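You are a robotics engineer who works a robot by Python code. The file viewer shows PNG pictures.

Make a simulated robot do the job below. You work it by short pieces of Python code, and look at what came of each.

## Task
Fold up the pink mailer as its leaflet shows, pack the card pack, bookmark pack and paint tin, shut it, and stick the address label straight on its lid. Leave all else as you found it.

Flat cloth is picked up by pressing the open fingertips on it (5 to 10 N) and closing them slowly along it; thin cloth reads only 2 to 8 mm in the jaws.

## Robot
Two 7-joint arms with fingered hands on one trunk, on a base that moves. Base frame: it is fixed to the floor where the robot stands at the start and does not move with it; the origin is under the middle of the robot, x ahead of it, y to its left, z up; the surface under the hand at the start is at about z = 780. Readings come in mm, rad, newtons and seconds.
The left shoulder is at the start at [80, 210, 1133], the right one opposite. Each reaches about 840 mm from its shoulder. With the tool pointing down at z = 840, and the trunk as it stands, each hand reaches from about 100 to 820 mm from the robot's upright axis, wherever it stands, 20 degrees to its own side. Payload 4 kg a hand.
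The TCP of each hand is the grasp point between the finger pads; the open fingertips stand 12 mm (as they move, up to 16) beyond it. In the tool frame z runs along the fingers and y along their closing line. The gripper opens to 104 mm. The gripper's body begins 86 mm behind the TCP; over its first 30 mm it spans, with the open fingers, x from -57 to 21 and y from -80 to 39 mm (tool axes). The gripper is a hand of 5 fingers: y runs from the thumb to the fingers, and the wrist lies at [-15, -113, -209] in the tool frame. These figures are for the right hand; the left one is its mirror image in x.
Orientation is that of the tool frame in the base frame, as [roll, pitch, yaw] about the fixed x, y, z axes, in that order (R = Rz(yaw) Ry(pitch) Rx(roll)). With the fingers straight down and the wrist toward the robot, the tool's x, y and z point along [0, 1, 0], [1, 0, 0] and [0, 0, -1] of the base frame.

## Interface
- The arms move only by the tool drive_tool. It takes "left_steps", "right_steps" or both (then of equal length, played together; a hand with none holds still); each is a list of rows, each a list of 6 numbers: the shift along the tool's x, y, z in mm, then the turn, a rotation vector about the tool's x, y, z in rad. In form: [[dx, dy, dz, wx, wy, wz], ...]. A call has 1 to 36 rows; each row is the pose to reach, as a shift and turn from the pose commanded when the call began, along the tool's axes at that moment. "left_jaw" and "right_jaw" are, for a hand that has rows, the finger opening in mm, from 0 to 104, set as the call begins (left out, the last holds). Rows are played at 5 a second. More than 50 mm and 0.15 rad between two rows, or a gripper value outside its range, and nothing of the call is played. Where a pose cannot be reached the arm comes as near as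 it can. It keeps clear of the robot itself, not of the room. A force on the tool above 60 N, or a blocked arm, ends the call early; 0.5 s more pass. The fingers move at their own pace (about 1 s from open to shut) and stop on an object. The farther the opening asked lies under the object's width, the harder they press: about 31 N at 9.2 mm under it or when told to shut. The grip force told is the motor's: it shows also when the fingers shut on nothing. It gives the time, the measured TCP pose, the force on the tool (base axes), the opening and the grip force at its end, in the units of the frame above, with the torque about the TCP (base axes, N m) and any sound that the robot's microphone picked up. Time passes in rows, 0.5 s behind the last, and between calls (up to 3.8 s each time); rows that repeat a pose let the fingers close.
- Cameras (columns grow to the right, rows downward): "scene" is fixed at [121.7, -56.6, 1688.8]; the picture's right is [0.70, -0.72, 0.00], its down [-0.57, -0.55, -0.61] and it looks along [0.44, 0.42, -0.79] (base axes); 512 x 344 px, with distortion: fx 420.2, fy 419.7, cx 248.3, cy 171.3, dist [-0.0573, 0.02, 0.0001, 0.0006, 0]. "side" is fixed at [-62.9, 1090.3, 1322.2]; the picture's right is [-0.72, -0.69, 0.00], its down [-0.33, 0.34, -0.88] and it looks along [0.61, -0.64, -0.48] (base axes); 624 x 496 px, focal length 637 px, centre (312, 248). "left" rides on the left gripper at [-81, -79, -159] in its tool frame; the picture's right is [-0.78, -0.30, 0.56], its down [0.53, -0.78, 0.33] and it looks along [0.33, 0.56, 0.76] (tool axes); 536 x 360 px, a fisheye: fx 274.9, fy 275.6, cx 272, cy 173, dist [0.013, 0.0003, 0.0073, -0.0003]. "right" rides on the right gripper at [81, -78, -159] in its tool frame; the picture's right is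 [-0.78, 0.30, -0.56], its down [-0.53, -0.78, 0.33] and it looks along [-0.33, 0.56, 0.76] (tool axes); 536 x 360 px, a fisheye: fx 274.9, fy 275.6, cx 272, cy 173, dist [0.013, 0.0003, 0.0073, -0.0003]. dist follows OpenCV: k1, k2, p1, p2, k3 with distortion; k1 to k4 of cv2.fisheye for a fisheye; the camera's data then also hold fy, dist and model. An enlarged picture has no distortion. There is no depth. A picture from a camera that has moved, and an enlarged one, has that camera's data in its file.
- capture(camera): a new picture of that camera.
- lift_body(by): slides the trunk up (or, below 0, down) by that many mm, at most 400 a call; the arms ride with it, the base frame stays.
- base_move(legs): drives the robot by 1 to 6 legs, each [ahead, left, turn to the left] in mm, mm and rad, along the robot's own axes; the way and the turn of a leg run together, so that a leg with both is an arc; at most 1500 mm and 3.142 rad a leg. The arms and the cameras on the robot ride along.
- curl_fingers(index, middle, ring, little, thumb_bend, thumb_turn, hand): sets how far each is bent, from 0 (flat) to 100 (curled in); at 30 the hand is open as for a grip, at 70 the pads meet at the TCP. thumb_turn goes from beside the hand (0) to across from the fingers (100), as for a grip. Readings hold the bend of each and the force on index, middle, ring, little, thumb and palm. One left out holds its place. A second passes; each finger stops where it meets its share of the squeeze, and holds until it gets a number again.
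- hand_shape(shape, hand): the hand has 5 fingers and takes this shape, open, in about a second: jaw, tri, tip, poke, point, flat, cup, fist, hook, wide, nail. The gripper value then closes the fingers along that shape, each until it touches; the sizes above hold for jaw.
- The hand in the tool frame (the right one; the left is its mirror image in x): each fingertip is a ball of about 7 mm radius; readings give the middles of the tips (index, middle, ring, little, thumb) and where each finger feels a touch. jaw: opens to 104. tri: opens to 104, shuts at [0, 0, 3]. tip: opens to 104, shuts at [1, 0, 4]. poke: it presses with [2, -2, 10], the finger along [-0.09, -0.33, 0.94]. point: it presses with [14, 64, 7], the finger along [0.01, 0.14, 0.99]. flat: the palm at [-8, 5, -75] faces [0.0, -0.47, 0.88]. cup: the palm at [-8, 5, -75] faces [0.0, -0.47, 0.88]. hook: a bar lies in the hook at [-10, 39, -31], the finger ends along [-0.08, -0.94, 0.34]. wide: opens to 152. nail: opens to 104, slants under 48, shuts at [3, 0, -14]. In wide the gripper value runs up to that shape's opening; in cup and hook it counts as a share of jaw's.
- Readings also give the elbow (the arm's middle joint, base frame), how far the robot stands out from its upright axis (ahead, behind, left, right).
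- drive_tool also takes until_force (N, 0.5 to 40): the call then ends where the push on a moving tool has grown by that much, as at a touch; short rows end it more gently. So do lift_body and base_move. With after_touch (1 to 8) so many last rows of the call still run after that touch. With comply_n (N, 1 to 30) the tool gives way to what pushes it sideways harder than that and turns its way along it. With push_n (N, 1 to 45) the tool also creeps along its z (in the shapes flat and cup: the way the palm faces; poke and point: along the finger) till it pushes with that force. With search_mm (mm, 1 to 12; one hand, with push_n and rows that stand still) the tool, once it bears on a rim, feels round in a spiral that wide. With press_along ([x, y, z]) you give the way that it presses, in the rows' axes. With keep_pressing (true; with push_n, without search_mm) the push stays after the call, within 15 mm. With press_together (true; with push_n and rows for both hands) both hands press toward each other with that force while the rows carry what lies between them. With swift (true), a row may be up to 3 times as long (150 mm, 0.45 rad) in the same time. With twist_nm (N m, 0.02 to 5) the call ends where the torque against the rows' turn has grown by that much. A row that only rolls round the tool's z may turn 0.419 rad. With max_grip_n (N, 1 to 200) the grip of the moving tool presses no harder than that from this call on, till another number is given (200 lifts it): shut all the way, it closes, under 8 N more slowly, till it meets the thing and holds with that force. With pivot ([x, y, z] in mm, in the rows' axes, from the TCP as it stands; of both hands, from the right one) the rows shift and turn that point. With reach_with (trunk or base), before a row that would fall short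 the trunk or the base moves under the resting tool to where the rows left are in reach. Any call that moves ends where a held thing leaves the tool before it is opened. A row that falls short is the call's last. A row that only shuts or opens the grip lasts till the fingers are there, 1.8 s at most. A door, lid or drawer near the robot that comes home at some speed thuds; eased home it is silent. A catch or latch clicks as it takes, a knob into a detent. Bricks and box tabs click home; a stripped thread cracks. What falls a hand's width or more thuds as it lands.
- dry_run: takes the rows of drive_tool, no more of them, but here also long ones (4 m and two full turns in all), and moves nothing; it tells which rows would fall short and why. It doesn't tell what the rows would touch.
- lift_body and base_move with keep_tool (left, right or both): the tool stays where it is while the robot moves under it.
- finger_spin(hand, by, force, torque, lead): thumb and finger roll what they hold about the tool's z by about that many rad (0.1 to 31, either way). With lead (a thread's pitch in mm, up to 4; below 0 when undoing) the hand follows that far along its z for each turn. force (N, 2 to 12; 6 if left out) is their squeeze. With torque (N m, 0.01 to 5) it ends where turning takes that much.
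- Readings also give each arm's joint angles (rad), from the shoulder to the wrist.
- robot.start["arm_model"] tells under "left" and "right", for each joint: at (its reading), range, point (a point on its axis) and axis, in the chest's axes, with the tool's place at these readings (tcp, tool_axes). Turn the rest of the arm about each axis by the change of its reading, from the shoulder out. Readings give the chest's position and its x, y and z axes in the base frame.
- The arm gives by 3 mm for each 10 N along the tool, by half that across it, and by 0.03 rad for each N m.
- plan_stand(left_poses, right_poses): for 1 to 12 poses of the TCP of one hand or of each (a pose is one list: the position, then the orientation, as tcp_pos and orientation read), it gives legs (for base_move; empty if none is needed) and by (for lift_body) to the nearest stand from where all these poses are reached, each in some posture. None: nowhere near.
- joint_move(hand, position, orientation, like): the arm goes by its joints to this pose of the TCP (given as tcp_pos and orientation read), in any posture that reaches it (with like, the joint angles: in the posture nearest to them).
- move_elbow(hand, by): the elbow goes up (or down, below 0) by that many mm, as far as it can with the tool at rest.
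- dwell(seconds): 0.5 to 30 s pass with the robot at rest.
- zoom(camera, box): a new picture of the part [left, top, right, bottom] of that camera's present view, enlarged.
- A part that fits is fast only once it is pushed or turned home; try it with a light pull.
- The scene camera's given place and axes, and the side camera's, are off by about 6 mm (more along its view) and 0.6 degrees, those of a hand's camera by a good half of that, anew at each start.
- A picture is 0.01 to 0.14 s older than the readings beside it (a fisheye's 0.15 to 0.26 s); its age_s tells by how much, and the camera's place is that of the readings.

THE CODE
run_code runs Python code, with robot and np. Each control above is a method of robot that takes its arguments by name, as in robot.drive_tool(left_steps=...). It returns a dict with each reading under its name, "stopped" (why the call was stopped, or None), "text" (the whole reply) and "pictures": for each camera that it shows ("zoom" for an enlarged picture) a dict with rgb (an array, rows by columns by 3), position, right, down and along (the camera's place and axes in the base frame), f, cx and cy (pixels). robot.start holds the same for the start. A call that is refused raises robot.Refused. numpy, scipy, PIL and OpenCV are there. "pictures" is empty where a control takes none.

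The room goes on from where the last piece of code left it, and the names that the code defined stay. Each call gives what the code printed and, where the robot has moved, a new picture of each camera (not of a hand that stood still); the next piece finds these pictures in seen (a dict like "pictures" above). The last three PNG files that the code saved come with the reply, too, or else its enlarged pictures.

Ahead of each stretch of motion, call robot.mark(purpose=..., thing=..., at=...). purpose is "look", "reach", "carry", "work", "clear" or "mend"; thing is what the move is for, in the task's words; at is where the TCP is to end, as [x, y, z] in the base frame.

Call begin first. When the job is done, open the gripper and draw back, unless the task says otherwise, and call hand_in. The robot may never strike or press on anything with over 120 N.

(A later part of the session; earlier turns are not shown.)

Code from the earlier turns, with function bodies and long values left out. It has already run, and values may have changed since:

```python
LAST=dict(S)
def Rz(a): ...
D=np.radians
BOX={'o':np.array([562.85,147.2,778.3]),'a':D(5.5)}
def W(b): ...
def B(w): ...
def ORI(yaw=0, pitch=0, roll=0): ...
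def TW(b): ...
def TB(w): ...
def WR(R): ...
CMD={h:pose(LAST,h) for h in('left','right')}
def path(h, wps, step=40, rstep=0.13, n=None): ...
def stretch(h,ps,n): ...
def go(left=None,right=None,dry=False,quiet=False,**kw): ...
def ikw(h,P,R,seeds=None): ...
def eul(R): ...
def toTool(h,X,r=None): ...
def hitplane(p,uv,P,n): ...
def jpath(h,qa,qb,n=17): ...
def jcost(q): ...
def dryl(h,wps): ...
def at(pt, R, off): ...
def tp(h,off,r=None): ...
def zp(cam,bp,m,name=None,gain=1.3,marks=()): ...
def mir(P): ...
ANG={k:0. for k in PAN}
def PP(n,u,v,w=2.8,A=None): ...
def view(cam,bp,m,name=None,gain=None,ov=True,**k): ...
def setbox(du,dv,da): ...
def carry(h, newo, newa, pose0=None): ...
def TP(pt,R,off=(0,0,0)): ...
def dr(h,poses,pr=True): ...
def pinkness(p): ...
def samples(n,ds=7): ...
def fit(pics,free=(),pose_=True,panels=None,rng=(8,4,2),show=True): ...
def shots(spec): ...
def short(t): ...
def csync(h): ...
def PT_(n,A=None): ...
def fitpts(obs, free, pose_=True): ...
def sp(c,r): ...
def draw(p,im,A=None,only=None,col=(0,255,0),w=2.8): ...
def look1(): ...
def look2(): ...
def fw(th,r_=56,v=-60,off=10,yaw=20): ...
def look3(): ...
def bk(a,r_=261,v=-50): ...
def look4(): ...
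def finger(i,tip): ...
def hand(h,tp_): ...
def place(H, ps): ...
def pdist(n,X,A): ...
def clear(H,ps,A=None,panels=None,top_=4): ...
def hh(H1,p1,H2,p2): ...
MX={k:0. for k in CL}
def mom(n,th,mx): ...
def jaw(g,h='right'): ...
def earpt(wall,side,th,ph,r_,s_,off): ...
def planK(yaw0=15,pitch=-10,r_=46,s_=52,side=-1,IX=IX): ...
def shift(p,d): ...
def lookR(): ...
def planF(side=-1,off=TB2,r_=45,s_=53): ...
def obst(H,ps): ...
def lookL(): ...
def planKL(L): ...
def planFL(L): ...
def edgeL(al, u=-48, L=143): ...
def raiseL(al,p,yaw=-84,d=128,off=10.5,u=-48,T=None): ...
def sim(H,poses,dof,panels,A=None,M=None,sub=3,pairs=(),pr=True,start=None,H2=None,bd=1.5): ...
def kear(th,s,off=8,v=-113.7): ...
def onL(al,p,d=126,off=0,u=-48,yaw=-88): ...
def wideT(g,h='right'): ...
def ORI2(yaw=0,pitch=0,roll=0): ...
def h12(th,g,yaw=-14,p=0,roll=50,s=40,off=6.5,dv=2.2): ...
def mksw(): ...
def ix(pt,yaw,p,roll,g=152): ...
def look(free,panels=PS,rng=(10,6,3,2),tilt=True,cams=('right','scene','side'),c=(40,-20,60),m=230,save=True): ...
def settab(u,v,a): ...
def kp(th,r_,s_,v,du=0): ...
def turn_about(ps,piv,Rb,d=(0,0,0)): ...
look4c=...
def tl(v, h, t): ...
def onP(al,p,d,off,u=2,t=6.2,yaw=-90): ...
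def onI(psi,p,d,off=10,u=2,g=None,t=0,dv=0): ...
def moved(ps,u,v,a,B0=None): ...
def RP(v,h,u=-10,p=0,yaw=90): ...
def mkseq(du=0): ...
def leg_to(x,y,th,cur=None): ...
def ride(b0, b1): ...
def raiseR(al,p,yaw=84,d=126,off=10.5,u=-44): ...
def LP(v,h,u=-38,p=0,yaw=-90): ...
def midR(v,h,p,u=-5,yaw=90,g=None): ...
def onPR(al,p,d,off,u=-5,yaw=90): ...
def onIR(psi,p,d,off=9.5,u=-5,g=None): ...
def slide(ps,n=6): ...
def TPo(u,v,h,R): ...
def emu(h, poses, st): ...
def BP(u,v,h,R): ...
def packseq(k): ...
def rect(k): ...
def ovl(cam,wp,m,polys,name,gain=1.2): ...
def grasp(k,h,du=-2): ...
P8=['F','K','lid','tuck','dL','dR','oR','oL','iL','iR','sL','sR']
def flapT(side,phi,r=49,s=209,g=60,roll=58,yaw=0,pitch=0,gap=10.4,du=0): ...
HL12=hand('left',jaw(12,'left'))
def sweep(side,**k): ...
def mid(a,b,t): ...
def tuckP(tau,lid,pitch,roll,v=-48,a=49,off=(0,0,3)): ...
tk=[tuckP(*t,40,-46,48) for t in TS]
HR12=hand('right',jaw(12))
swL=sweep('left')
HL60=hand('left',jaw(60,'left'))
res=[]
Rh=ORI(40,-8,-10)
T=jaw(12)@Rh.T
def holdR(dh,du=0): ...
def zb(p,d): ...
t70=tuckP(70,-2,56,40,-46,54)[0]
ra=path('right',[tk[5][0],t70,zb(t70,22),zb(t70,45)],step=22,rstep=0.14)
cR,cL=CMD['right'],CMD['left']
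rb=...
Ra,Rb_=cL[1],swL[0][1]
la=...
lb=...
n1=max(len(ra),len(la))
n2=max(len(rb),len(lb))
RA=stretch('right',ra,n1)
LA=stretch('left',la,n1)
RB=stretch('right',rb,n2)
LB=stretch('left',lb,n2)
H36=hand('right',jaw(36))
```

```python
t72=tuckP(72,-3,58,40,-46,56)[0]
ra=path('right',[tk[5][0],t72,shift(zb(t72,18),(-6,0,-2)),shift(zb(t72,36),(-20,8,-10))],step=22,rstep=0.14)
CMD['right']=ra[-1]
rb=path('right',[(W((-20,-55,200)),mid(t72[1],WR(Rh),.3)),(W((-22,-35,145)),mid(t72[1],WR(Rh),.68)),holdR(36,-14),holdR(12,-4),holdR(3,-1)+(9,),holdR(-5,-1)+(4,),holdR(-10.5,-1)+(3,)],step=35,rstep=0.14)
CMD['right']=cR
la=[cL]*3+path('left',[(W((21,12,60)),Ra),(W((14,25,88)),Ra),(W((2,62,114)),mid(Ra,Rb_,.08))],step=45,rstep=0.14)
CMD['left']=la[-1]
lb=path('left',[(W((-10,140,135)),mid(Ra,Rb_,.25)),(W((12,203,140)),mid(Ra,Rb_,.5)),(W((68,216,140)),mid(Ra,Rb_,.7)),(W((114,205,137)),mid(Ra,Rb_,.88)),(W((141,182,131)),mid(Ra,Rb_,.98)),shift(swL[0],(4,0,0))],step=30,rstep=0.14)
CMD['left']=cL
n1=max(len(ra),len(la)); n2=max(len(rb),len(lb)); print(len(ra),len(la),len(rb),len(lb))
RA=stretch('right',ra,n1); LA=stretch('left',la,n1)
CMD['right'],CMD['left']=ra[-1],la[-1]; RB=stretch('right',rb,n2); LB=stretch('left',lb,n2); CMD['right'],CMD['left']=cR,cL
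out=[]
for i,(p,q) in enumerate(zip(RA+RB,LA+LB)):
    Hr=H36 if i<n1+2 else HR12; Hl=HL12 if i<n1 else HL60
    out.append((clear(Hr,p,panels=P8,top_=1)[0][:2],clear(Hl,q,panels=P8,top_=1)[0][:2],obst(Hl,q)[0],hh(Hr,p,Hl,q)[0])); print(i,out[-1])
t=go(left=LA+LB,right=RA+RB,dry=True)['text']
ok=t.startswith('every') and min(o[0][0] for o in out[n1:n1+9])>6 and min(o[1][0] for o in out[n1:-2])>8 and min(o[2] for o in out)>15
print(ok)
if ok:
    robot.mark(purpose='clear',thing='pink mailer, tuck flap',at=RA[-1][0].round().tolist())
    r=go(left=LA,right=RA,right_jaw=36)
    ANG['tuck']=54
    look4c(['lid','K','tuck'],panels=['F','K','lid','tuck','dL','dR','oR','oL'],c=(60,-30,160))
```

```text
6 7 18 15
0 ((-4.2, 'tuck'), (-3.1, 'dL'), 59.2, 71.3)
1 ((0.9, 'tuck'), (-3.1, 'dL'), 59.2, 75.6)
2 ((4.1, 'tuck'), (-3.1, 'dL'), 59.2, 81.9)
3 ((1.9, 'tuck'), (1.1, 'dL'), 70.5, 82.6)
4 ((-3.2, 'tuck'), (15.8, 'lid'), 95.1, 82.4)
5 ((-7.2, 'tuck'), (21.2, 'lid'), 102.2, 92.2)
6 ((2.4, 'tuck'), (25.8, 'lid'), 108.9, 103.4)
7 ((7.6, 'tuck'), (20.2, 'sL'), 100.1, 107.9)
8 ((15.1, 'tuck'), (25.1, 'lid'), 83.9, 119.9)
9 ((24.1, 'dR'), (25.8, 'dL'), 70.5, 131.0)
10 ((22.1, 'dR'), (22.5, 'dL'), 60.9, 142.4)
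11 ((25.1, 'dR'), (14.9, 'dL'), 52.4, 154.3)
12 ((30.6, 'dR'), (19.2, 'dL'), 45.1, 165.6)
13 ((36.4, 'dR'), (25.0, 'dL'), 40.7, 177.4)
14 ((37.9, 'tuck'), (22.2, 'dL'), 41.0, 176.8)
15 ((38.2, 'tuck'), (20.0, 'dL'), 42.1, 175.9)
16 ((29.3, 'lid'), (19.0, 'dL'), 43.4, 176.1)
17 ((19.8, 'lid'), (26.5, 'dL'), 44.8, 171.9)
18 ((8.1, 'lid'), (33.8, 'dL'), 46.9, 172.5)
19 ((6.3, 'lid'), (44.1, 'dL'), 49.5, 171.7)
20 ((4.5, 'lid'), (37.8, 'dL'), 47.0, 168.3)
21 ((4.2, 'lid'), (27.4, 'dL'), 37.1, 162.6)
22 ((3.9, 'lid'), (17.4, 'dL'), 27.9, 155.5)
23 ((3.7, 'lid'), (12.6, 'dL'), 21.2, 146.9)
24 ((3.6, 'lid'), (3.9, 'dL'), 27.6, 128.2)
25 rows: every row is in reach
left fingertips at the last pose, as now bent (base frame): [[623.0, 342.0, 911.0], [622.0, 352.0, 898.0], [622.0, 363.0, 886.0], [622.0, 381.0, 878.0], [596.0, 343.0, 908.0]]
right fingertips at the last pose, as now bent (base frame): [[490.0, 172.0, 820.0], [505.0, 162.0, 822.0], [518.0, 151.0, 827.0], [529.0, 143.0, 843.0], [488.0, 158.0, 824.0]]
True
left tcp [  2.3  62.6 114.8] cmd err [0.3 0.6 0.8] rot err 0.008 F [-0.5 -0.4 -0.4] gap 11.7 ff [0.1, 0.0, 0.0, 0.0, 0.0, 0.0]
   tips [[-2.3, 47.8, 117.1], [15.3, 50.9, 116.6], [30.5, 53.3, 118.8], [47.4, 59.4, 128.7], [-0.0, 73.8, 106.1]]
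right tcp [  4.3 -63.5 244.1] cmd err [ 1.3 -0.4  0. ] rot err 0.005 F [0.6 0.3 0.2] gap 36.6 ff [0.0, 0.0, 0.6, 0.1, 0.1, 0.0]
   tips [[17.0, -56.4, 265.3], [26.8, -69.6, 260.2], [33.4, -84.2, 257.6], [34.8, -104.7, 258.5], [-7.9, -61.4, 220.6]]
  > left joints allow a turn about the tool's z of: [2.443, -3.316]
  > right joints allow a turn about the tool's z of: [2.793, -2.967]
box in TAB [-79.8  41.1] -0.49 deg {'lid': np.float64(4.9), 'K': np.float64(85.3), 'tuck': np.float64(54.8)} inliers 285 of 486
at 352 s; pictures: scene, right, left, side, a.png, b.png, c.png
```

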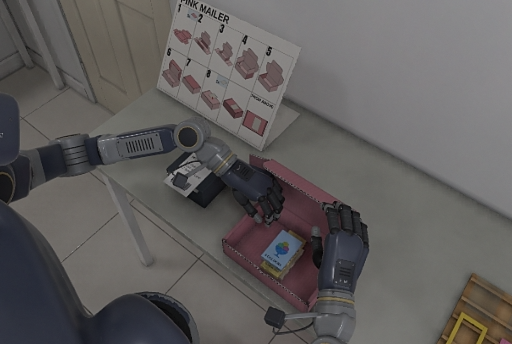

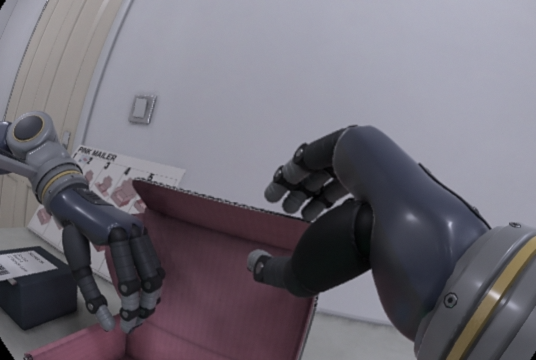

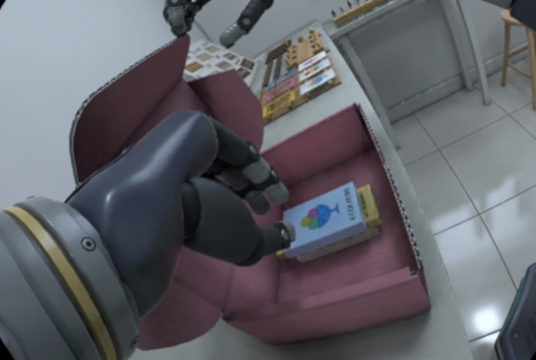

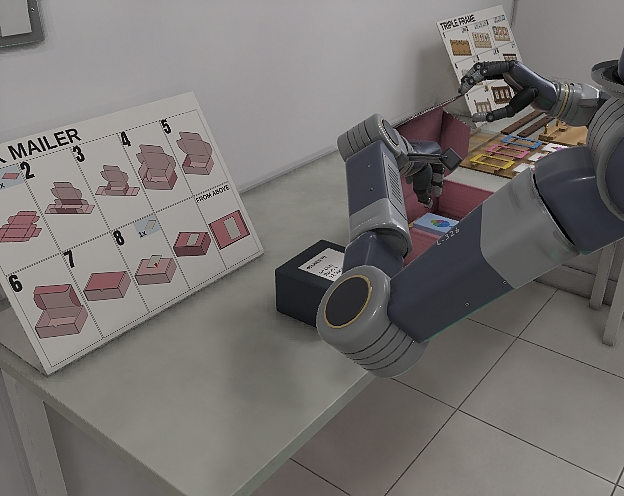

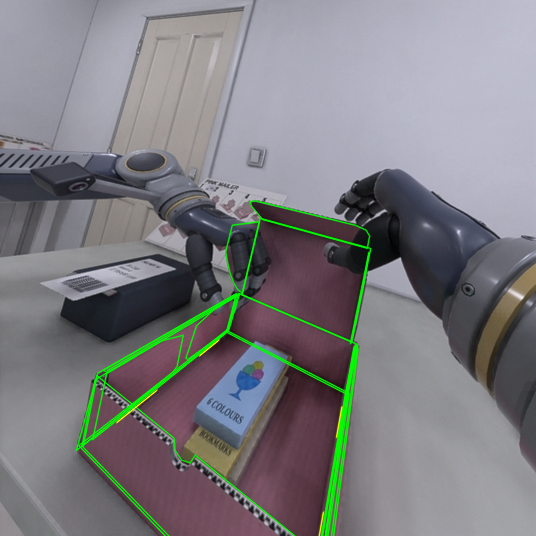

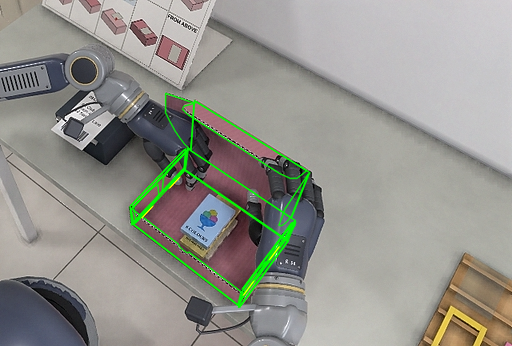

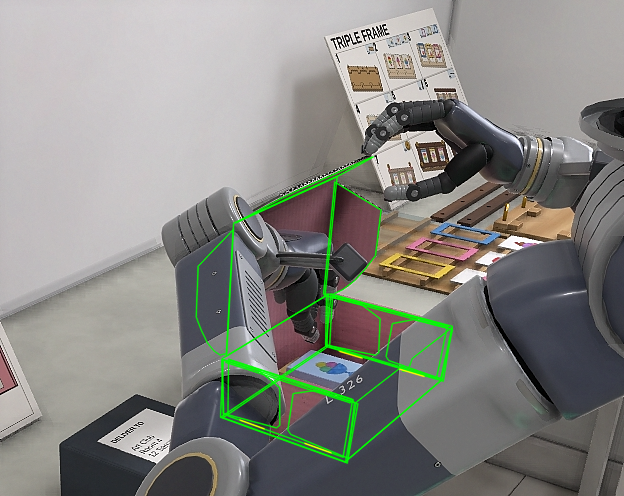

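```python
ANG['lid']=1
cR=CMD['right']
rb=path('right',[shift(cR,(-20,2,3)),(W((-26,-57,215)),mid(t72[1],WR(Rh),.2)),(W((-24,-35,145)),mid(t72[1],WR(Rh),.68)),holdR(36,-14),holdR(12,-4),holdR(3,-1)+(9,),holdR(-5,-1)+(4,),holdR(-10.5,-1)+(3,)],step=35,rstep=0.14)
LB=stretch('left',lb,len(rb))
out=[(clear(H36 if i<5 else HR12,p,dict(ANG,lid=3),panels=P8,top_=1)[0][:2],clear(HL60,q,dict(ANG,lid=3),panels=P8,top_=1)[0][:2],obst(HL60,q)[0]) for i,(p,q) in enumerate(zip(rb,LB))]
print(out)
t=go(left=LB,right=rb,dry=True)['text']
if t.startswith('every') and min(o[0][0] for o in out[:12])>6 and min(o[1][0] for o in out[:-1])>6:
    robot.mark(purpose='reach',thing='pink mailer, left dust flap',at=LB[-1][0].round().tolist())
    r=go(left=LB[:4],right=rb[:4],left_jaw=60,quiet=True)
    if not r['stopped']: r=go(left=LB[4:],right=rb[4:],right_jaw=12)
    look4c(['lid','K','tuck','dR'],panels=['F','K','lid','tuck','dL','dR','oR','oL'],c=(60,40,130),show=('left','scene','side'))
```

```text
[((14.9, 'tuck'), (19.9, 'sL'), 101.0), ((16.1, 'tuck'), (21.7, 'lid'), 85.5), ((18.8, 'tuck'), (22.2, 'dL'), 72.3), ((20.3, 'tuck'), (21.1, 'dL'), 62.8), ((19.5, 'tuck'), (13.0, 'dL'), 54.5), ((26.0, 'dR'), (13.6, 'dL'), 47.3), ((30.8, 'dR'), (19.1, 'dL'), 41.8), ((34.8, 'tuck'), (22.8, 'dL'), 40.6), ((30.6, 'tuck'), (21.6, 'dL'), 41.5), ((31.6, 'tuck'), (17.1, 'dL'), 42.7), ((26.8, 'lid'), (22.1, 'dL'), 43.9), ((17.4, 'lid'), (29.7, 'dL'), 45.5), ((6.7, 'lid'), (38.2, 'dL'), 47.7), ((5.0, 'lid'), (43.9, 'dL'), 50.3), ((3.4, 'lid'), (35.8, 'dL'), 44.7), ((3.3, 'lid'), (25.5, 'dL'), 35.6), ((3.2, 'lid'), (17.2, 'dL'), 26.9), ((3.1, 'lid'), (13.1, 'dL'), 21.4), ((3.0, 'lid'), (5.2, 'dL'), 27.6)]
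19 rows: every row is in reach
left fingertips at the last pose, as now bent (base frame): [[623.0, 342.0, 911.0], [622.0, 352.0, 897.0], [622.0, 363.0, 885.0], [622.0, 381.0, 878.0], [595.0, 343.0, 907.0]]
right fingertips at the last pose, as now bent (base frame): [[508.0, 188.0, 816.0], [520.0, 177.0, 819.0], [531.0, 167.0, 826.0], [544.0, 160.0, 841.0], [475.0, 149.0, 825.0]]
left tcp [143.1 154.5 129.7] cmd err [-0.8 -0.3 -0.1] rot err 0.007 F [-0.7 -0.2  0.9] gap 60.8 ff [0.0, 0.0, 0.0, 0.0, 0.1, 0.1]
   tips [[180.4, 148.1, 132.6], [179.5, 156.8, 118.0], [179.7, 167.2, 106.1], [183.2, 186.2, 100.4], [104.1, 151.5, 128.1]]
right tcp [ 15.9 -12.1  54.7] cmd err [2.2 1.7 8.2] rot err 0.019 F [ 1.6  0.2 20.8] gap 10.8 ff [20.4, 0.0, 0.0, 0.0, 0.0, 0.1]
   tips [[20.2, -2.0, 49.1], [33.1, -13.3, 51.2], [44.9, -23.7, 57.9], [55.4, -31.6, 71.7], [4.6, -21.7, 53.5]]
  > left joints allow a turn about the tool's z of: [0.175, -2.443]
  > right joints allow a turn about the tool's z of: [1.571, -3.316]
box in TAB [-79.9  41. ] -0.23 deg {'lid': np.float64(-1.3), 'K': np.float64(85.5), 'tuck': np.float64(51.9), 'dR': np.float64(89.3)} inliers 294 of 572
at 358 s; pictures: scene, right, left, side, a.png, b.png, c.png
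```

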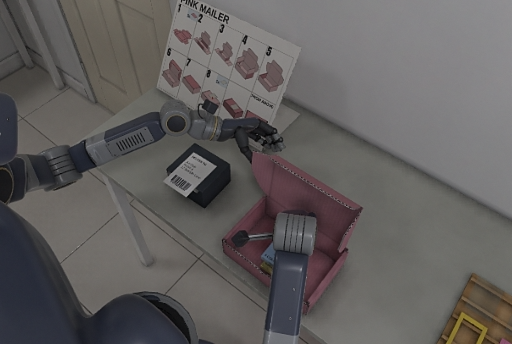

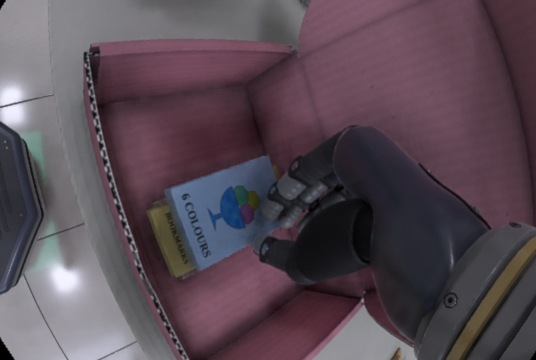

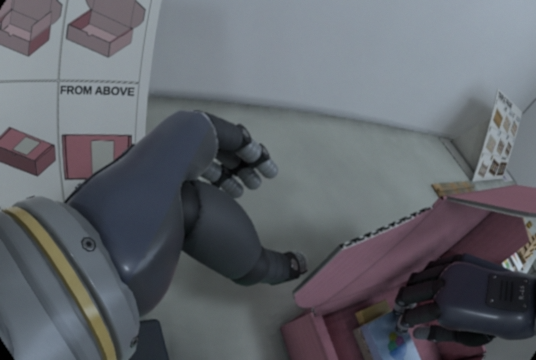

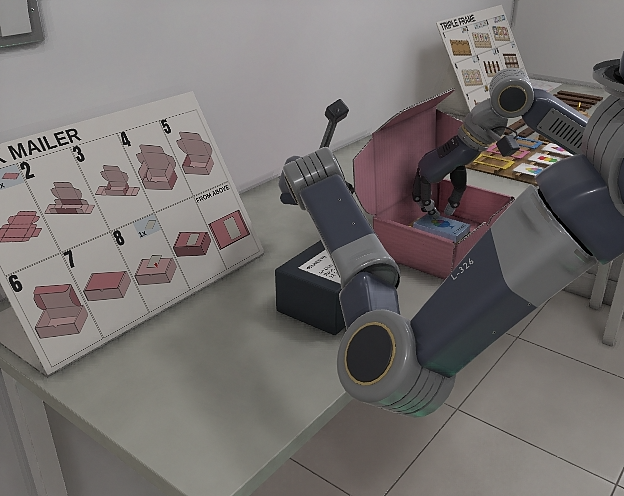

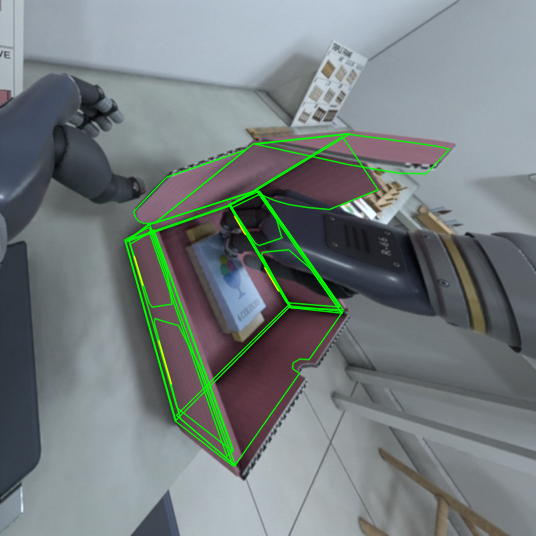

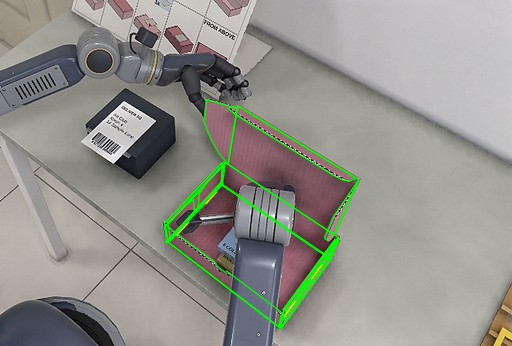

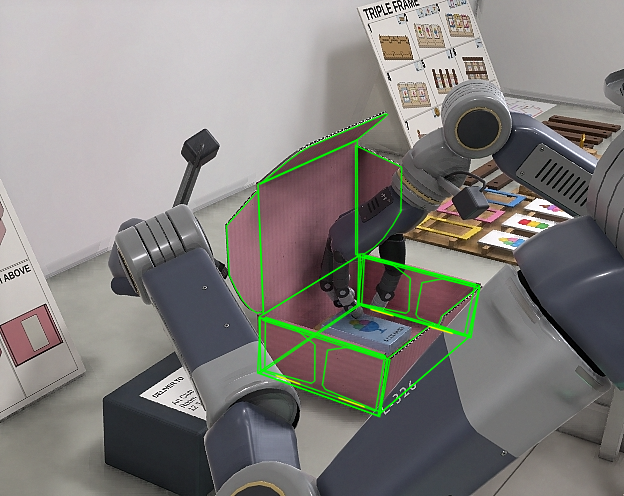

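```python
e=B(np.array(LAST['left_elbow'])); print('elbow box',e.round(),'TAB',TB(np.array(LAST['left_elbow'])).round(),LAST['left_joint angles'],LAST['chest position'])
ANG['lid']=0
swL=sweep('left')
if e[2]>110:
    robot.mark(purpose='work',thing='pink mailer, left dust flap',at=swL[8][0].round().tolist())
    r=go(left=path('left',swL[1:6],step=12))
    print('right F',LAST['right_contact_force'],'elbow',B(np.array(LAST['left_elbow'])).round())
    ANG['dL']=78
    look4c(['lid','dL','K'],panels=['F','K','lid','tuck','dL','dR','oR','oL'],c=(60,40,130),show=('left','scene','side'))
```

```text
elbow box [-205.  506.  139.] TAB [-282.  548.  139.] [0.559, 0.773, -1.094, 1.454, 1.068, -0.721, 0.81] [20.7, 312.0, 1141.2]
left tcp [ 75.8 127.4 144.4] cmd err [-1.2  0.8  0.8] rot err 0.004 F [0.3 1.7 0.2] gap 63.3 ff [0.0, 0.1, 0.1, 0.0, 2.0, 0.1]
   tips [[113.1, 120.9, 147.3], [112.3, 129.7, 132.8], [112.5, 140.2, 120.9], [116.1, 159.1, 115.2], [34.5, 124.2, 143.6]]
  > left joints allow a turn about the tool's z of: [0.349, -2.618]
right F [-3.3, -2.6, 22.2] elbow [-238.  498.  116.]
box in TAB [-80.5  39.9] 0.24 deg {'lid': np.float64(3.7), 'dL': np.float64(79.6), 'K': np.float64(85.9)} inliers 309 of 603
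at 360 s; pictures: scene, left, side, a.png, b.png, c.png
```

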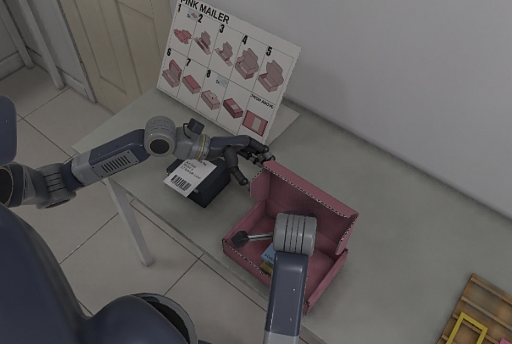

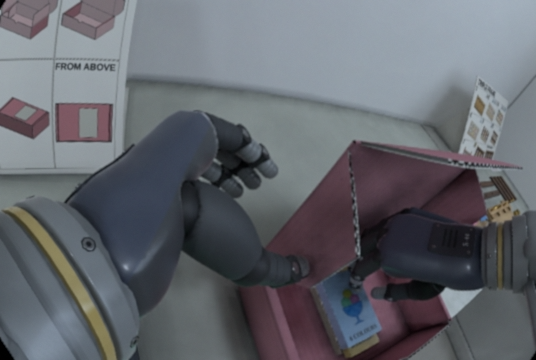

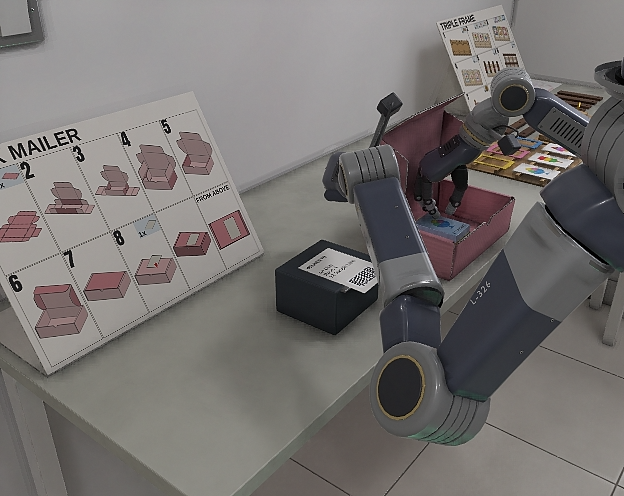

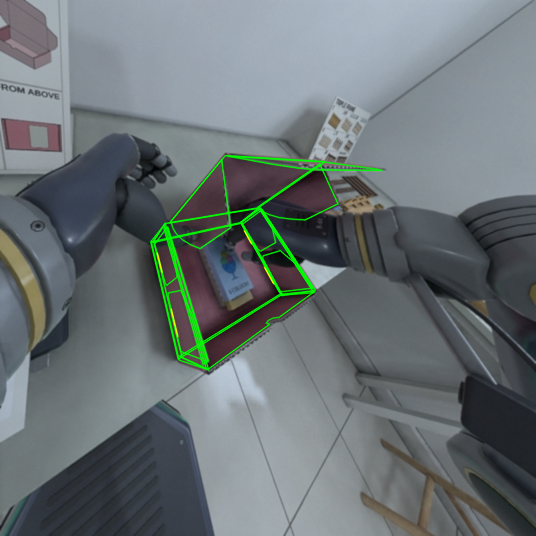

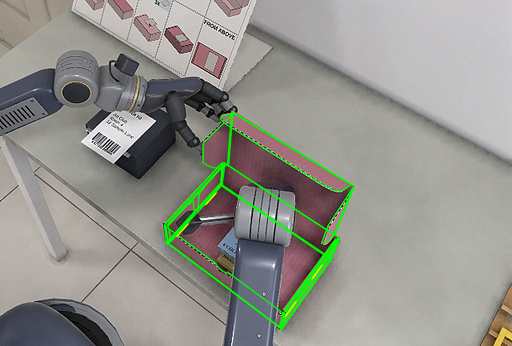

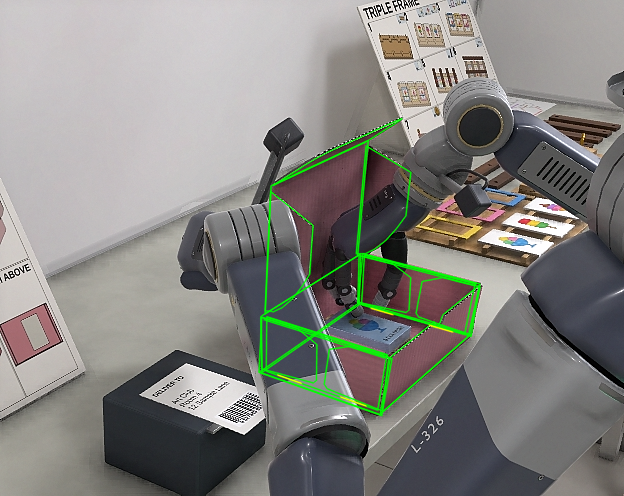

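```python
pin=(W((85,77,146)),swL[8][1])
robot.mark(purpose='work',thing='pink mailer, left dust flap',at=pin[0].round().tolist())
r=go(left=path('left',swL[6:9],step=12))
if not r['stopped']:
    r=go(left=path('left',[pin],step=4)+[pin]*3,left_jaw=0,max_grip_n=10)
    if r['left_finger_gap']>6 and not r['stopped']: r=go(left=[pin],left_jaw=0)
    print('right F',LAST['right_contact_force'])
    view('left',(80,70,150),80,'a.png',ov=False); view('scene',(70,70,140),110,'b.png',ov=False); view('right',(80,60,140),110,'c.png',ov=False);
```

```text
left tcp [ 89.1  86.1 147.5] cmd err [-2.5 -0.8  1.5] rot err 0.006 F [-0.6  1.   0. ] gap 60.7 ff [0.0, 0.1, 0.1, 0.1, 1.6, 0.1]
   tips [[126.4, 79.3, 150.4], [125.6, 88.1, 135.8], [125.9, 98.5, 123.9], [129.6, 117.3, 118.2], [51.2, 83.2, 146.6]]
  > left joints allow a turn about the tool's z of: [0.349, -2.793]
left tcp [ 84.1  77.4 147. ] cmd err [-0.9  0.4  1. ] rot err 0.006 F [-0.2  1.1 -0.1] gap 31.4 ff [0.7, 0.1, 0.0, 0.0, 1.5, 0.1]
   tips [[95.5, 69.8, 149.2], [97.1, 79.9, 135.1], [93.3, 90.2, 123.9], [104.7, 110.4, 116.4], [44.1, 75.9, 145.0]]
  > left joints allow a turn about the tool's z of: [0.349, -2.618]
left tcp [ 85.   75.8 145.2] cmd err [-0.  -1.2 -0.8] rot err 0.004 F [ 2.4 -0.6  0.3] gap 18.0 ff [2.0, 1.0, 0.7, 0.1, 2.1, 0.0]
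   tips [[90.8, 70.3, 149.1], [91.5, 79.2, 134.2], [90.2, 90.5, 121.5], [90.4, 108.4, 115.4], [58.4, 74.1, 143.9]]
  > left joints allow a turn about the tool's z of: [0.349, -2.618]
right F [-3.0, -2.0, 23.7]
at 365 s; pictures: scene, left, side, a.png, b.png, c.png
```

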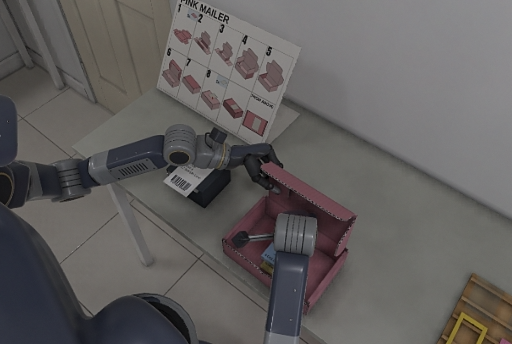

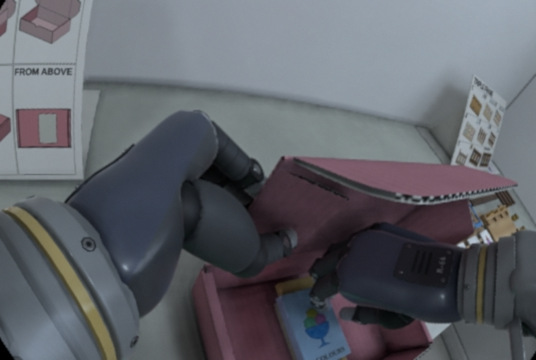

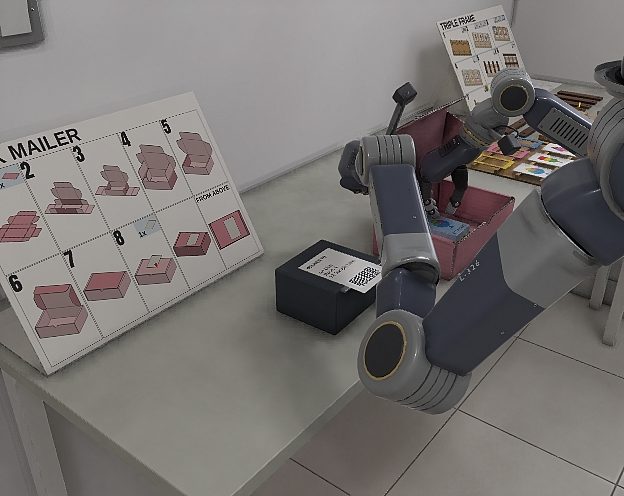

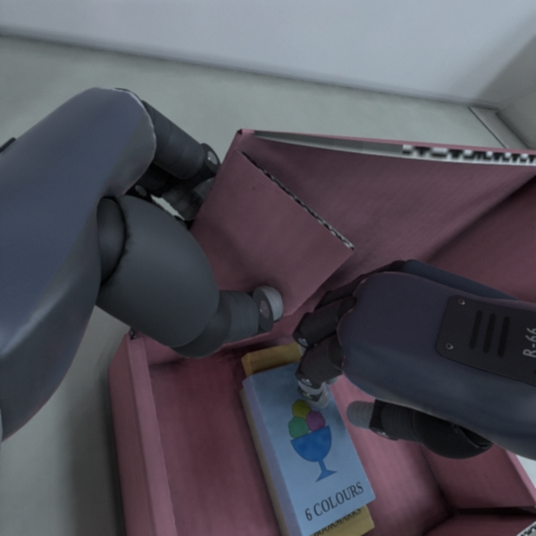

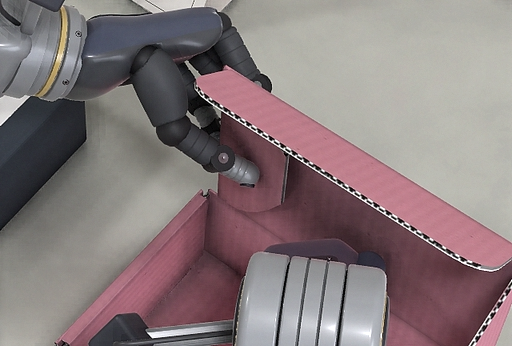

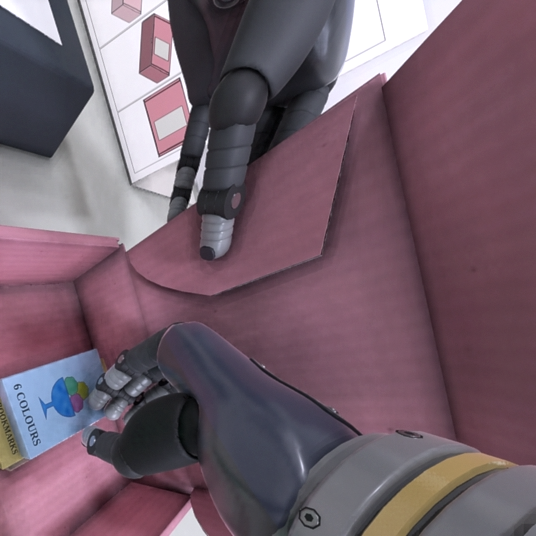

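```python
view('right',(80,70,140),70,'c.png',ov=False); view('left',(80,70,150),70,'a.png',ov=False)
r=robot.capture(camera='left'); print({k:v for k,v in r.items() if k!='pictures'})
```

```text
{'stopped': None, 'text': 'taken', 'taken': ''}
at 365 s; pictures: c.png, a.png
```

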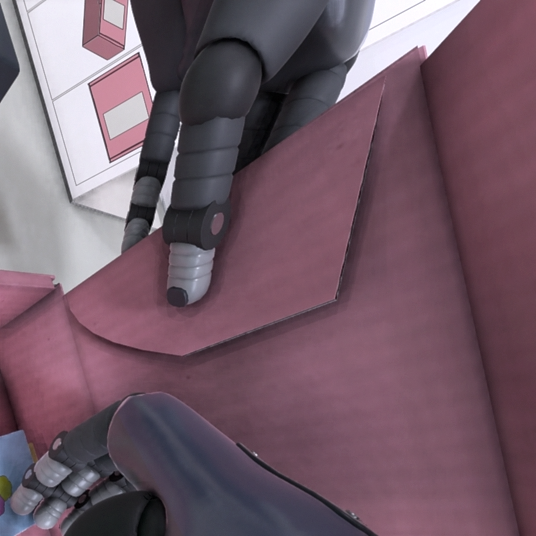

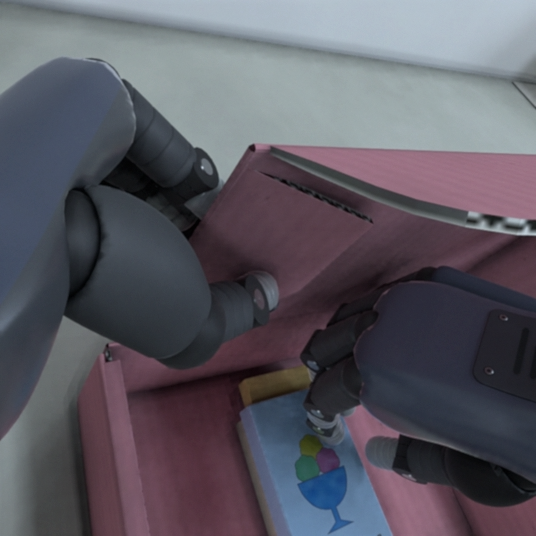

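```python
ANG.update(dL=89,dR=89,tuck=52,lid=0,K=85.5); MX['dL']=175
from scipy.optimize import brentq
G=45; HLc=hand('left',jaw(G,'left')); thc=jaw(G,'left')[4]
fing=np.array([l[:2]!='th' and l[:3] in('idx','mid','rin','lit') for l in HLc[1]])
def closeP(lam,tau,a,roll,v,yaw=0,K=85.5,pmin=-12,gapf=1.5,pitch=None):
    A=dict(ANG,K=K,lid=180-K-lam,tuck=tau); c=PP('tuck',288.7+a,v,-9,A)
    f=lambda p:at(c,ORI2(yaw,p,roll),thc)
    def g(p):
        X,rad=place(HLc,f(p)); R,t=PT_('lid',A); Y=(X[fing]-t)@R
        return (-Y[:,2]-rad[fing]).min()-gapf
    if pitch is None:
        pitch=pmin if g(pmin)<0 or lam>85 else brentq(g,pmin,80)
    return f(pitch),A,pitch
CS=[(94.5,50),(93,70),(90,86),(82,88),(72,88),(62,88),(52,88),(43,90),(36,96),(31,102),(27,104),(22,104),(18,102)]
def plan_close(roll,v,yaw=0,a0=47):
    out=[]; a=a0
    for lam,tau in CS:
        for it in range(2):
            p,A,pit=closeP(lam,tau,a,roll,v,yaw)
            if out: a=a0-9*D((94.5-lam)+(tau-50)-(pit-out[0][2]))
        out.append((p,A,pit,a))
    return out
for roll,v,yaw in((-15,15,0),(-30,15,0),(-40,15,0),(-20,15,-20)):
    cs=plan_close(roll,v,yaw)
    print(roll,yaw,short(dr('left',[(W((90,130,160)),pin[1]),(W((90,120,290)),cs[0][0][1])]+[c[0] for c in cs],False)),[(round(c[2]),round(c[3])) for c in cs])
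    print('   ',[clear(HLc,c[0],c[1],['lid','tuck','F'],2) for c in cs[-3:]],'wrist',B(cs[-2][0][0]+cs[-2][0][1]@np.array([15,-113,-209.])).round())
```

```text
-15 0 ok [(-12, 47), (-12, 44), (-12, 41), (3, 41), (16, 42), (-12, 36), (-12, 34), (-12, 33), (-12, 31), (-12, 29), (-12, 28), (-12, 27), (-12, 27)]
    [[(-9.4, 'lid', 'idx3'), (0.0, 'tuck', 'th3')], [(-9.4, 'lid', 'lit2'), (-0.0, 'tuck', 'th3')], [(-9.0, 'lid', 'idx2'), (0.0, 'tuck', 'th3')]] wrist [-108.   84.  313.]
-30 0 ok [(-12, 47), (-12, 44), (-12, 41), (2, 41), (-12, 37), (-12, 36), (-12, 34), (-12, 33), (-12, 31), (-12, 29), (-12, 28), (-12, 27), (-12, 27)]
    [[(-9.4, 'lid', 'idx3'), (-0.0, 'tuck', 'th3')], [(-9.1, 'lid', 'ring2'), (-0.0, 'tuck', 'th3')], [(-9.5, 'lid', 'ring2'), (-0.0, 'tuck', 'th3')]] wrist [-113.  134.  288.]
-40 0 ok [(-12, 47), (-12, 44), (-12, 41), (-1, 41), (-12, 37), (-12, 36), (-12, 34), (-12, 33), (-12, 31), (-12, 29), (-12, 28), (-12, 27), (-12, 27)]
    [[(-9.7, 'lid', 'lit1'), (-0.0, 'tuck', 'th3')], [(-9.3, 'lid', 'lit1'), (-0.0, 'tuck', 'th3')], [(-10.3, 'lid', 'ring1'), (-0.0, 'tuck', 'th3')]] wrist [-118.  163.  265.]
-20 -20 ok [(-12, 47), (-12, 44), (-12, 41), (-12, 39), (-12, 37), (-12, 36), (-12, 34), (-12, 33), (-12, 31), (-12, 29), (-12, 28), (-12, 27), (-12, 27)]
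    [[(-9.5, 'lid', 'mid2'), (-0.0, 'tuck', 'th3')], [(-9.9, 'lid', 'mid2'), (-0.0, 'tuck', 'th3')], [(-9.8, 'lid', 'mid2'), (-0.0, 'tuck', 'th3')]] wrist [-78. 110. 306.]
at 365 s; pictures: scene, side
```

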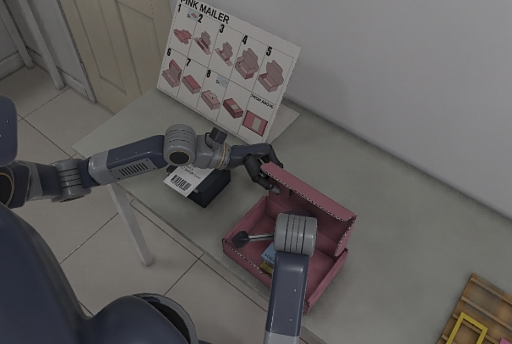

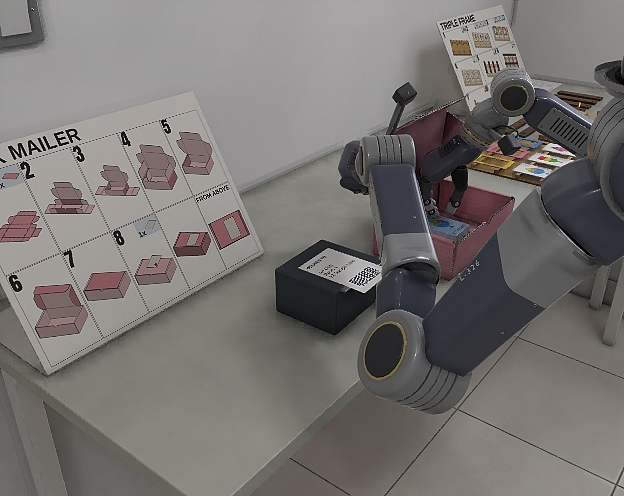

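```python
def closeP(lam,tau,a,roll,v,yaw=0,K=85.5,pmin=-10,gapf=2,pitch=None):
    A=dict(ANG,K=K,lid=180-K-lam,tuck=tau); c=PP('tuck',288.7+a,v,-9,A)
    f=lambda p:at(c,ORI2(yaw,p,roll),thc)
    def g(p):
        X,rad=place(HLc,f(p)); R,t=PT_('lid',A); Y=(X[fing]-t)@R
        return (-Y[:,2]-rad[fing]).min()-gapf
    if pitch is None: pitch=pmin if g(pmin)>0 else brentq(g,pmin,min(75,110-lam))
    return f(pitch),A,pitch
for roll,v,yaw in((-15,15,0),(-30,15,0),(-40,15,0),(-20,15,-20)):
    cs=plan_close(roll,v,yaw)
    print(roll,yaw,short(dr('left',[(W((90,130,160)),pin[1]),(W((90,120,290)),cs[0][0][1])]+[c[0] for c in cs],False)),[(round(c[2]),round(c[3])) for c in cs])
    print('   ',[clear(HLc,c[0],c[1],['lid','tuck','F'],3) for c in cs[-2:]],'wrist',B(cs[-2][0][0]+cs[-2][0][1]@np.array([15,-113,-209.])).round())
```

```text
Traceback (most recent call last):
  File "code198", line 10, in <module>
    cs=plan_close(roll,v,yaw)
  File "code197", line 19, in plan_close
    p,A,pit=closeP(lam,tau,a,roll,v,yaw)
            ~~~~~~^^^^^^^^^^^^^^^^^^^^^^
  File "code198", line 7, in closeP
    if pitch is None: pitch=pmin if g(pmin)>0 else brentq(g,pmin,min(75,110-lam))
                                                   ~~~~~~^^^^^^^^^^^^^^^^^^^^^^^^
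ValueError: f(a) and f(b) must have different signs
at 365 s; pictures: none, as the robot has not moved
```

```python
def closeP(lam,tau,a,roll,v,yaw=0,K=85.5,pmin=-10,gapf=2,pitch=None):
    A=dict(ANG,K=K,lid=180-K-lam,tuck=tau); c=PP('tuck',288.7+a,v,-9,A)
    f=lambda p:at(c,ORI2(yaw,p,roll),thc)
    def g(p):
        X,rad=place(HLc,f(p)); return min((pdist(n,X[fing],A)[0]-rad[fing]).min() for n in('lid','tuck'))-gapf
    if pitch is None:
        pitch=min(70,115-lam)
        while pitch>pmin and g(pitch-1)>0: pitch-=1
    return f(pitch),A,pitch
for roll,v,yaw in((-15,15,0),(-30,15,0),(-40,15,0),(-20,15,-20)):
    cs=plan_close(roll,v,yaw)
    print(roll,yaw,short(dr('left',[(W((90,130,160)),pin[1]),(W((90,120,290)),cs[0][0][1])]+[c[0] for c in cs],False)),[(round(c[2]),round(c[3])) for c in cs])
    print('   ',[clear(HLc,c[0],c[1],['lid','tuck','F'],3) for c in cs[-2:]],'wrist',B(cs[-2][0][0]+cs[-2][0][1]@np.array([15,-113,-209.])).round())
```

```text
-15 0 ok [(-10, 47), (-10, 44), (-10, 41), (-10, 39), (-10, 38), (-5, 37), (4, 37), (14, 36), (21, 36), (25, 34), (28, 34), (33, 34), (37, 34)]
    [[(-0.0, 'tuck', 'th3'), (2.3, 'lid', 'mid3'), (14.5, 'F', 'th3')], [(-0.0, 'tuck', 'th3'), (2.1, 'lid', 'mid3'), (3.9, 'F', 'th3')]] wrist [-249.   84.  216.]
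-30 0 ok [(-10, 47), (-10, 44), (-10, 41), (-10, 39), (-9, 38), (1, 38), (11, 38), (20, 37), (27, 36), (31, 35), (34, 35), (39, 35), (43, 35)]
    [[(-0.0, 'tuck', 'th3'), (2.2, 'lid', 'ring3'), (13.5, 'F', 'th3')], [(0.0, 'tuck', 'th3'), (2.0, 'lid', 'ring3'), (3.0, 'F', 'th3')]] wrist [-245.  134.  176.]
-40 0 ok [(-10, 47), (-10, 44), (-10, 41), (-10, 39), (-5, 38), (5, 38), (15, 38), (25, 38), (32, 37), (36, 36), (39, 36), (44, 36), (48, 36)]
    [[(-0.0, 'tuck', 'th3'), (2.3, 'lid', 'lit3'), (12.7, 'F', 'th3')], [(0.0, 'tuck', 'th3'), (1.9, 'F', 'th3'), (2.1, 'lid', 'lit3')]] wrist [-236.  163.  143.]
-20 -20 ok [(-10, 47), (-10, 44), (-10, 41), (-10, 39), (-8, 38), (0, 38), (8, 37), (16, 37), (22, 36), (26, 35), (29, 34), (34, 34), (38, 34)]
    [[(-0.0, 'tuck', 'th3'), (2.4, 'lid', 'mid3'), (14.3, 'F', 'th3')], [(0.0, 'tuck', 'th3'), (2.2, 'lid', 'mid3'), (3.7, 'F', 'th3')]] wrist [-207.  157.  207.]
at 365 s; pictures: scene, side
```

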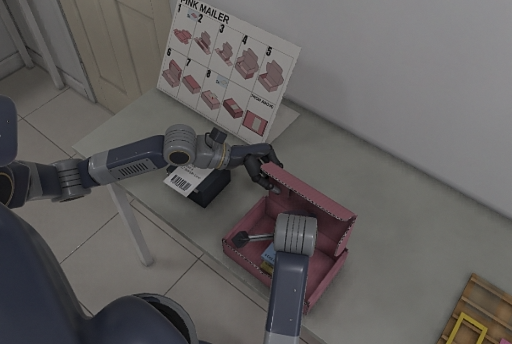

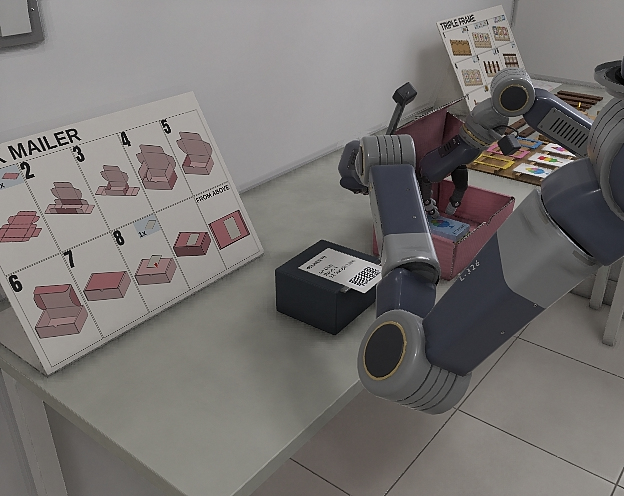

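```python
CS=[(94.5,50),(93,70),(90,86),(82,88),(72,88),(62,88),(52,88),(43,90),(36,96),(31,102),(27,104),(22,104),(18,102)]
cs=plan_close(-20,0,-15)
print([(round(c[2]),round(c[3]),B(c[0][0]).round().tolist()) for c in cs])
R58=pin[1]; Rc=cs[0][0][1]; cL,cR=CMD['left'],CMD['right']
l1=path('left',[(W((86,80,146)),R58),(W((85,86,146)),R58),(W((81,94,146)),R58),(W((76,104,146)),R58),(W((73,115,146)),R58),(W((73,129,150)),R58)])
CMD['left']=l1[-1]
pre=shift(cs[0][0],(3,0,7))
l2=path('left',[(W((78,140,190)),R58),(W((86,138,245)),mid(R58,Rc,.3)),(W((92,105,288)),mid(R58,Rc,.65)),(pre[0]+Rz(BOX['a'])@[0,40,24],mid(R58,Rc,.92)),pre],step=36)
CMD['left']=cL
HR40=hand('right',jaw(40)); Rw_=ORI(90,50); Tw=jaw(40)@Rw_.T; print(Tw.round(1))
cw=Tw[:2].mean(0)
def wallR(dh,dv=0): return BP(-13-cw[0],-116.8+dv-cw[1],79.2+dh-cw[2],Rw_)
r2=path('right',[holdR(10,-3),holdR(45,-22),(W((-28,-60,125)),mid(cR[1],WR(Rw_),.4)),(W((-26,-112,118)),mid(cR[1],WR(Rw_),.75)),wallR(16),wallR(4)+(12,)],step=35,rstep=0.14)
n=max(len(l2),len(r2)); print(len(l2),len(r2))
CMD['left']=l1[-1]; L2=stretch('left',l2,n); CMD['left']=cL; R2=stretch('right',r2,n)
for p,q in zip(L2,R2): print(B(p[0]).round(),clear(HLc,p,panels=P8,top_=1),'|',B(q[0]).round(),clear(HR40,q,panels=P8,top_=1),hh(HLc,p,HR40,q)[0])
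print([clear(HR40,wallR(0),c[1],['dR','lid','tuck'],1)[0][0] for c in cs],[hh(HLc,c[0],HR40,wallR(0))[0] for c in cs])
dr('right',r2+[wallR(-8)]); dr('left',l1+l2[1::2]+[c[0] for c in cs])
```

```text
[(-10, 47, [95.0, -7.0, 253.0]), (-10, 44, [81.0, -7.0, 239.0]), (-10, 41, [70.0, -7.0, 226.0]), (-10, 39, [49.0, -7.0, 218.0]), (-10, 38, [26.0, -7.0, 205.0]), (-5, 37, [4.0, -7.0, 192.0]), (5, 37, [-16.0, -7.0, 177.0]), (14, 36, [-31.0, -6.0, 160.0]), (21, 36, [-38.0, -6.0, 143.0]), (25, 34, [-40.0, -6.0, 131.0]), (29, 34, [-43.0, -6.0, 122.0]), (34, 34, [-47.0, -5.0, 111.0]), (38, 34, [-51.0, -5.0, 103.0])]
[[ -6.   20.1  18.4]
 [ 11.   20.4  18.1]
 [ 27.5  18.2  21.3]
 [ 43.    8.5  28.8]
 [ -0.  -15.7 -23.4]]
12 15
[ 75. 133. 166.] [(14.3, 'dL', 'th3')] | [ 12. -14.  67.] [(2.7, 'lid', 'lit1')] 87.0
[ 77. 138. 182.] [(18.7, 'dL', 'th3')] | [  2. -14.  85.] [(13.5, 'lid', 'lit1')] 93.9
[ 80. 140. 201.] [(21.2, 'dL', 'th3')] | [ -7. -14. 102.] [(24.4, 'lid', 'lit1')] 100.5
[ 83. 139. 223.] [(25.0, 'lid', 'idx3')] | [-12. -25. 108.] [(31.9, 'lid', 'lit1')] 125.7
[ 86. 138. 245.] [(29.4, 'tuck', 'th3')] | [-18. -37. 114.] [(38.7, 'lid', 'lit2')] 151.8
[ 88. 129. 256.] [(23.4, 'tuck', 'th3')] | [-23. -48. 119.] [(29.8, 'dR', 'palm')] 163.9
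[ 89. 120. 268.] [(22.2, 'tuck', 'th3')] | [-28. -60. 125.] [(24.8, 'dR', 'palm')] 172.5
[ 91. 112. 279.] [(24.9, 'tuck', 'th3')] | [-28. -73. 123.] [(13.4, 'dR', 'lit1')] 185.1
[ 92. 100. 288.] [(28.1, 'tuck', 'th3')] | [-27. -86. 122.] [(5.5, 'dR', 'lit1')] 194.6
[ 94.  81. 287.] [(25.4, 'tuck', 'th3')] | [-27. -99. 120.] [(0.5, 'dR', 'lit1')] 193.3
[ 95.  62. 285.] [(25.3, 'tuck', 'th3')] | [ -26. -112.  118.] [(-2.3, 'dR', 'lit3')] 192.6
[ 97.  43. 284.] [(25.8, 'tuck', 'th3')] | [ -22. -120.  104.] [(-1.2, 'dR', 'lit3')] 193.2
[ 98.  25. 279.] [(22.5, 'tuck', 'th3')] | [ -19. -129.   91.] [(7.2, 'dR', 'lit3')] 193.0
[ 98.   9. 269.] [(15.7, 'tuck', 'th3')] | [ -16. -137.   77.] [(15.7, 'sR', 'mid3')] 191.7
[ 98.  -7. 260.] [(8.8, 'tuck', 'th3')] | [ -16. -137.   65.] [(3.8, 'sR', 'mid3')] 182.2
[19.4, 18.7, 17.5, 11.8, 4.4, 1.1, 0.5, 0.7, 0.9, 1.0, 1.1, 1.3, 1.4] [179.3, 167.3, 155.7, 142.0, 127.3, 116.6, 108.8, 101.9, 96.2, 92.0, 90.2, 88.9, 88.7]
every row is in reach
left hand would fall short: row 20, 21, 22, 23, 24, 25 (row 20: the arm would meet the other arm; short by 10.0 mm and 0.07 rad; another posture of the arm reaches the last pose; with reach_with the robot looks for a place from which the rows are in reach)
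at 365 s; pictures: scene, side
```

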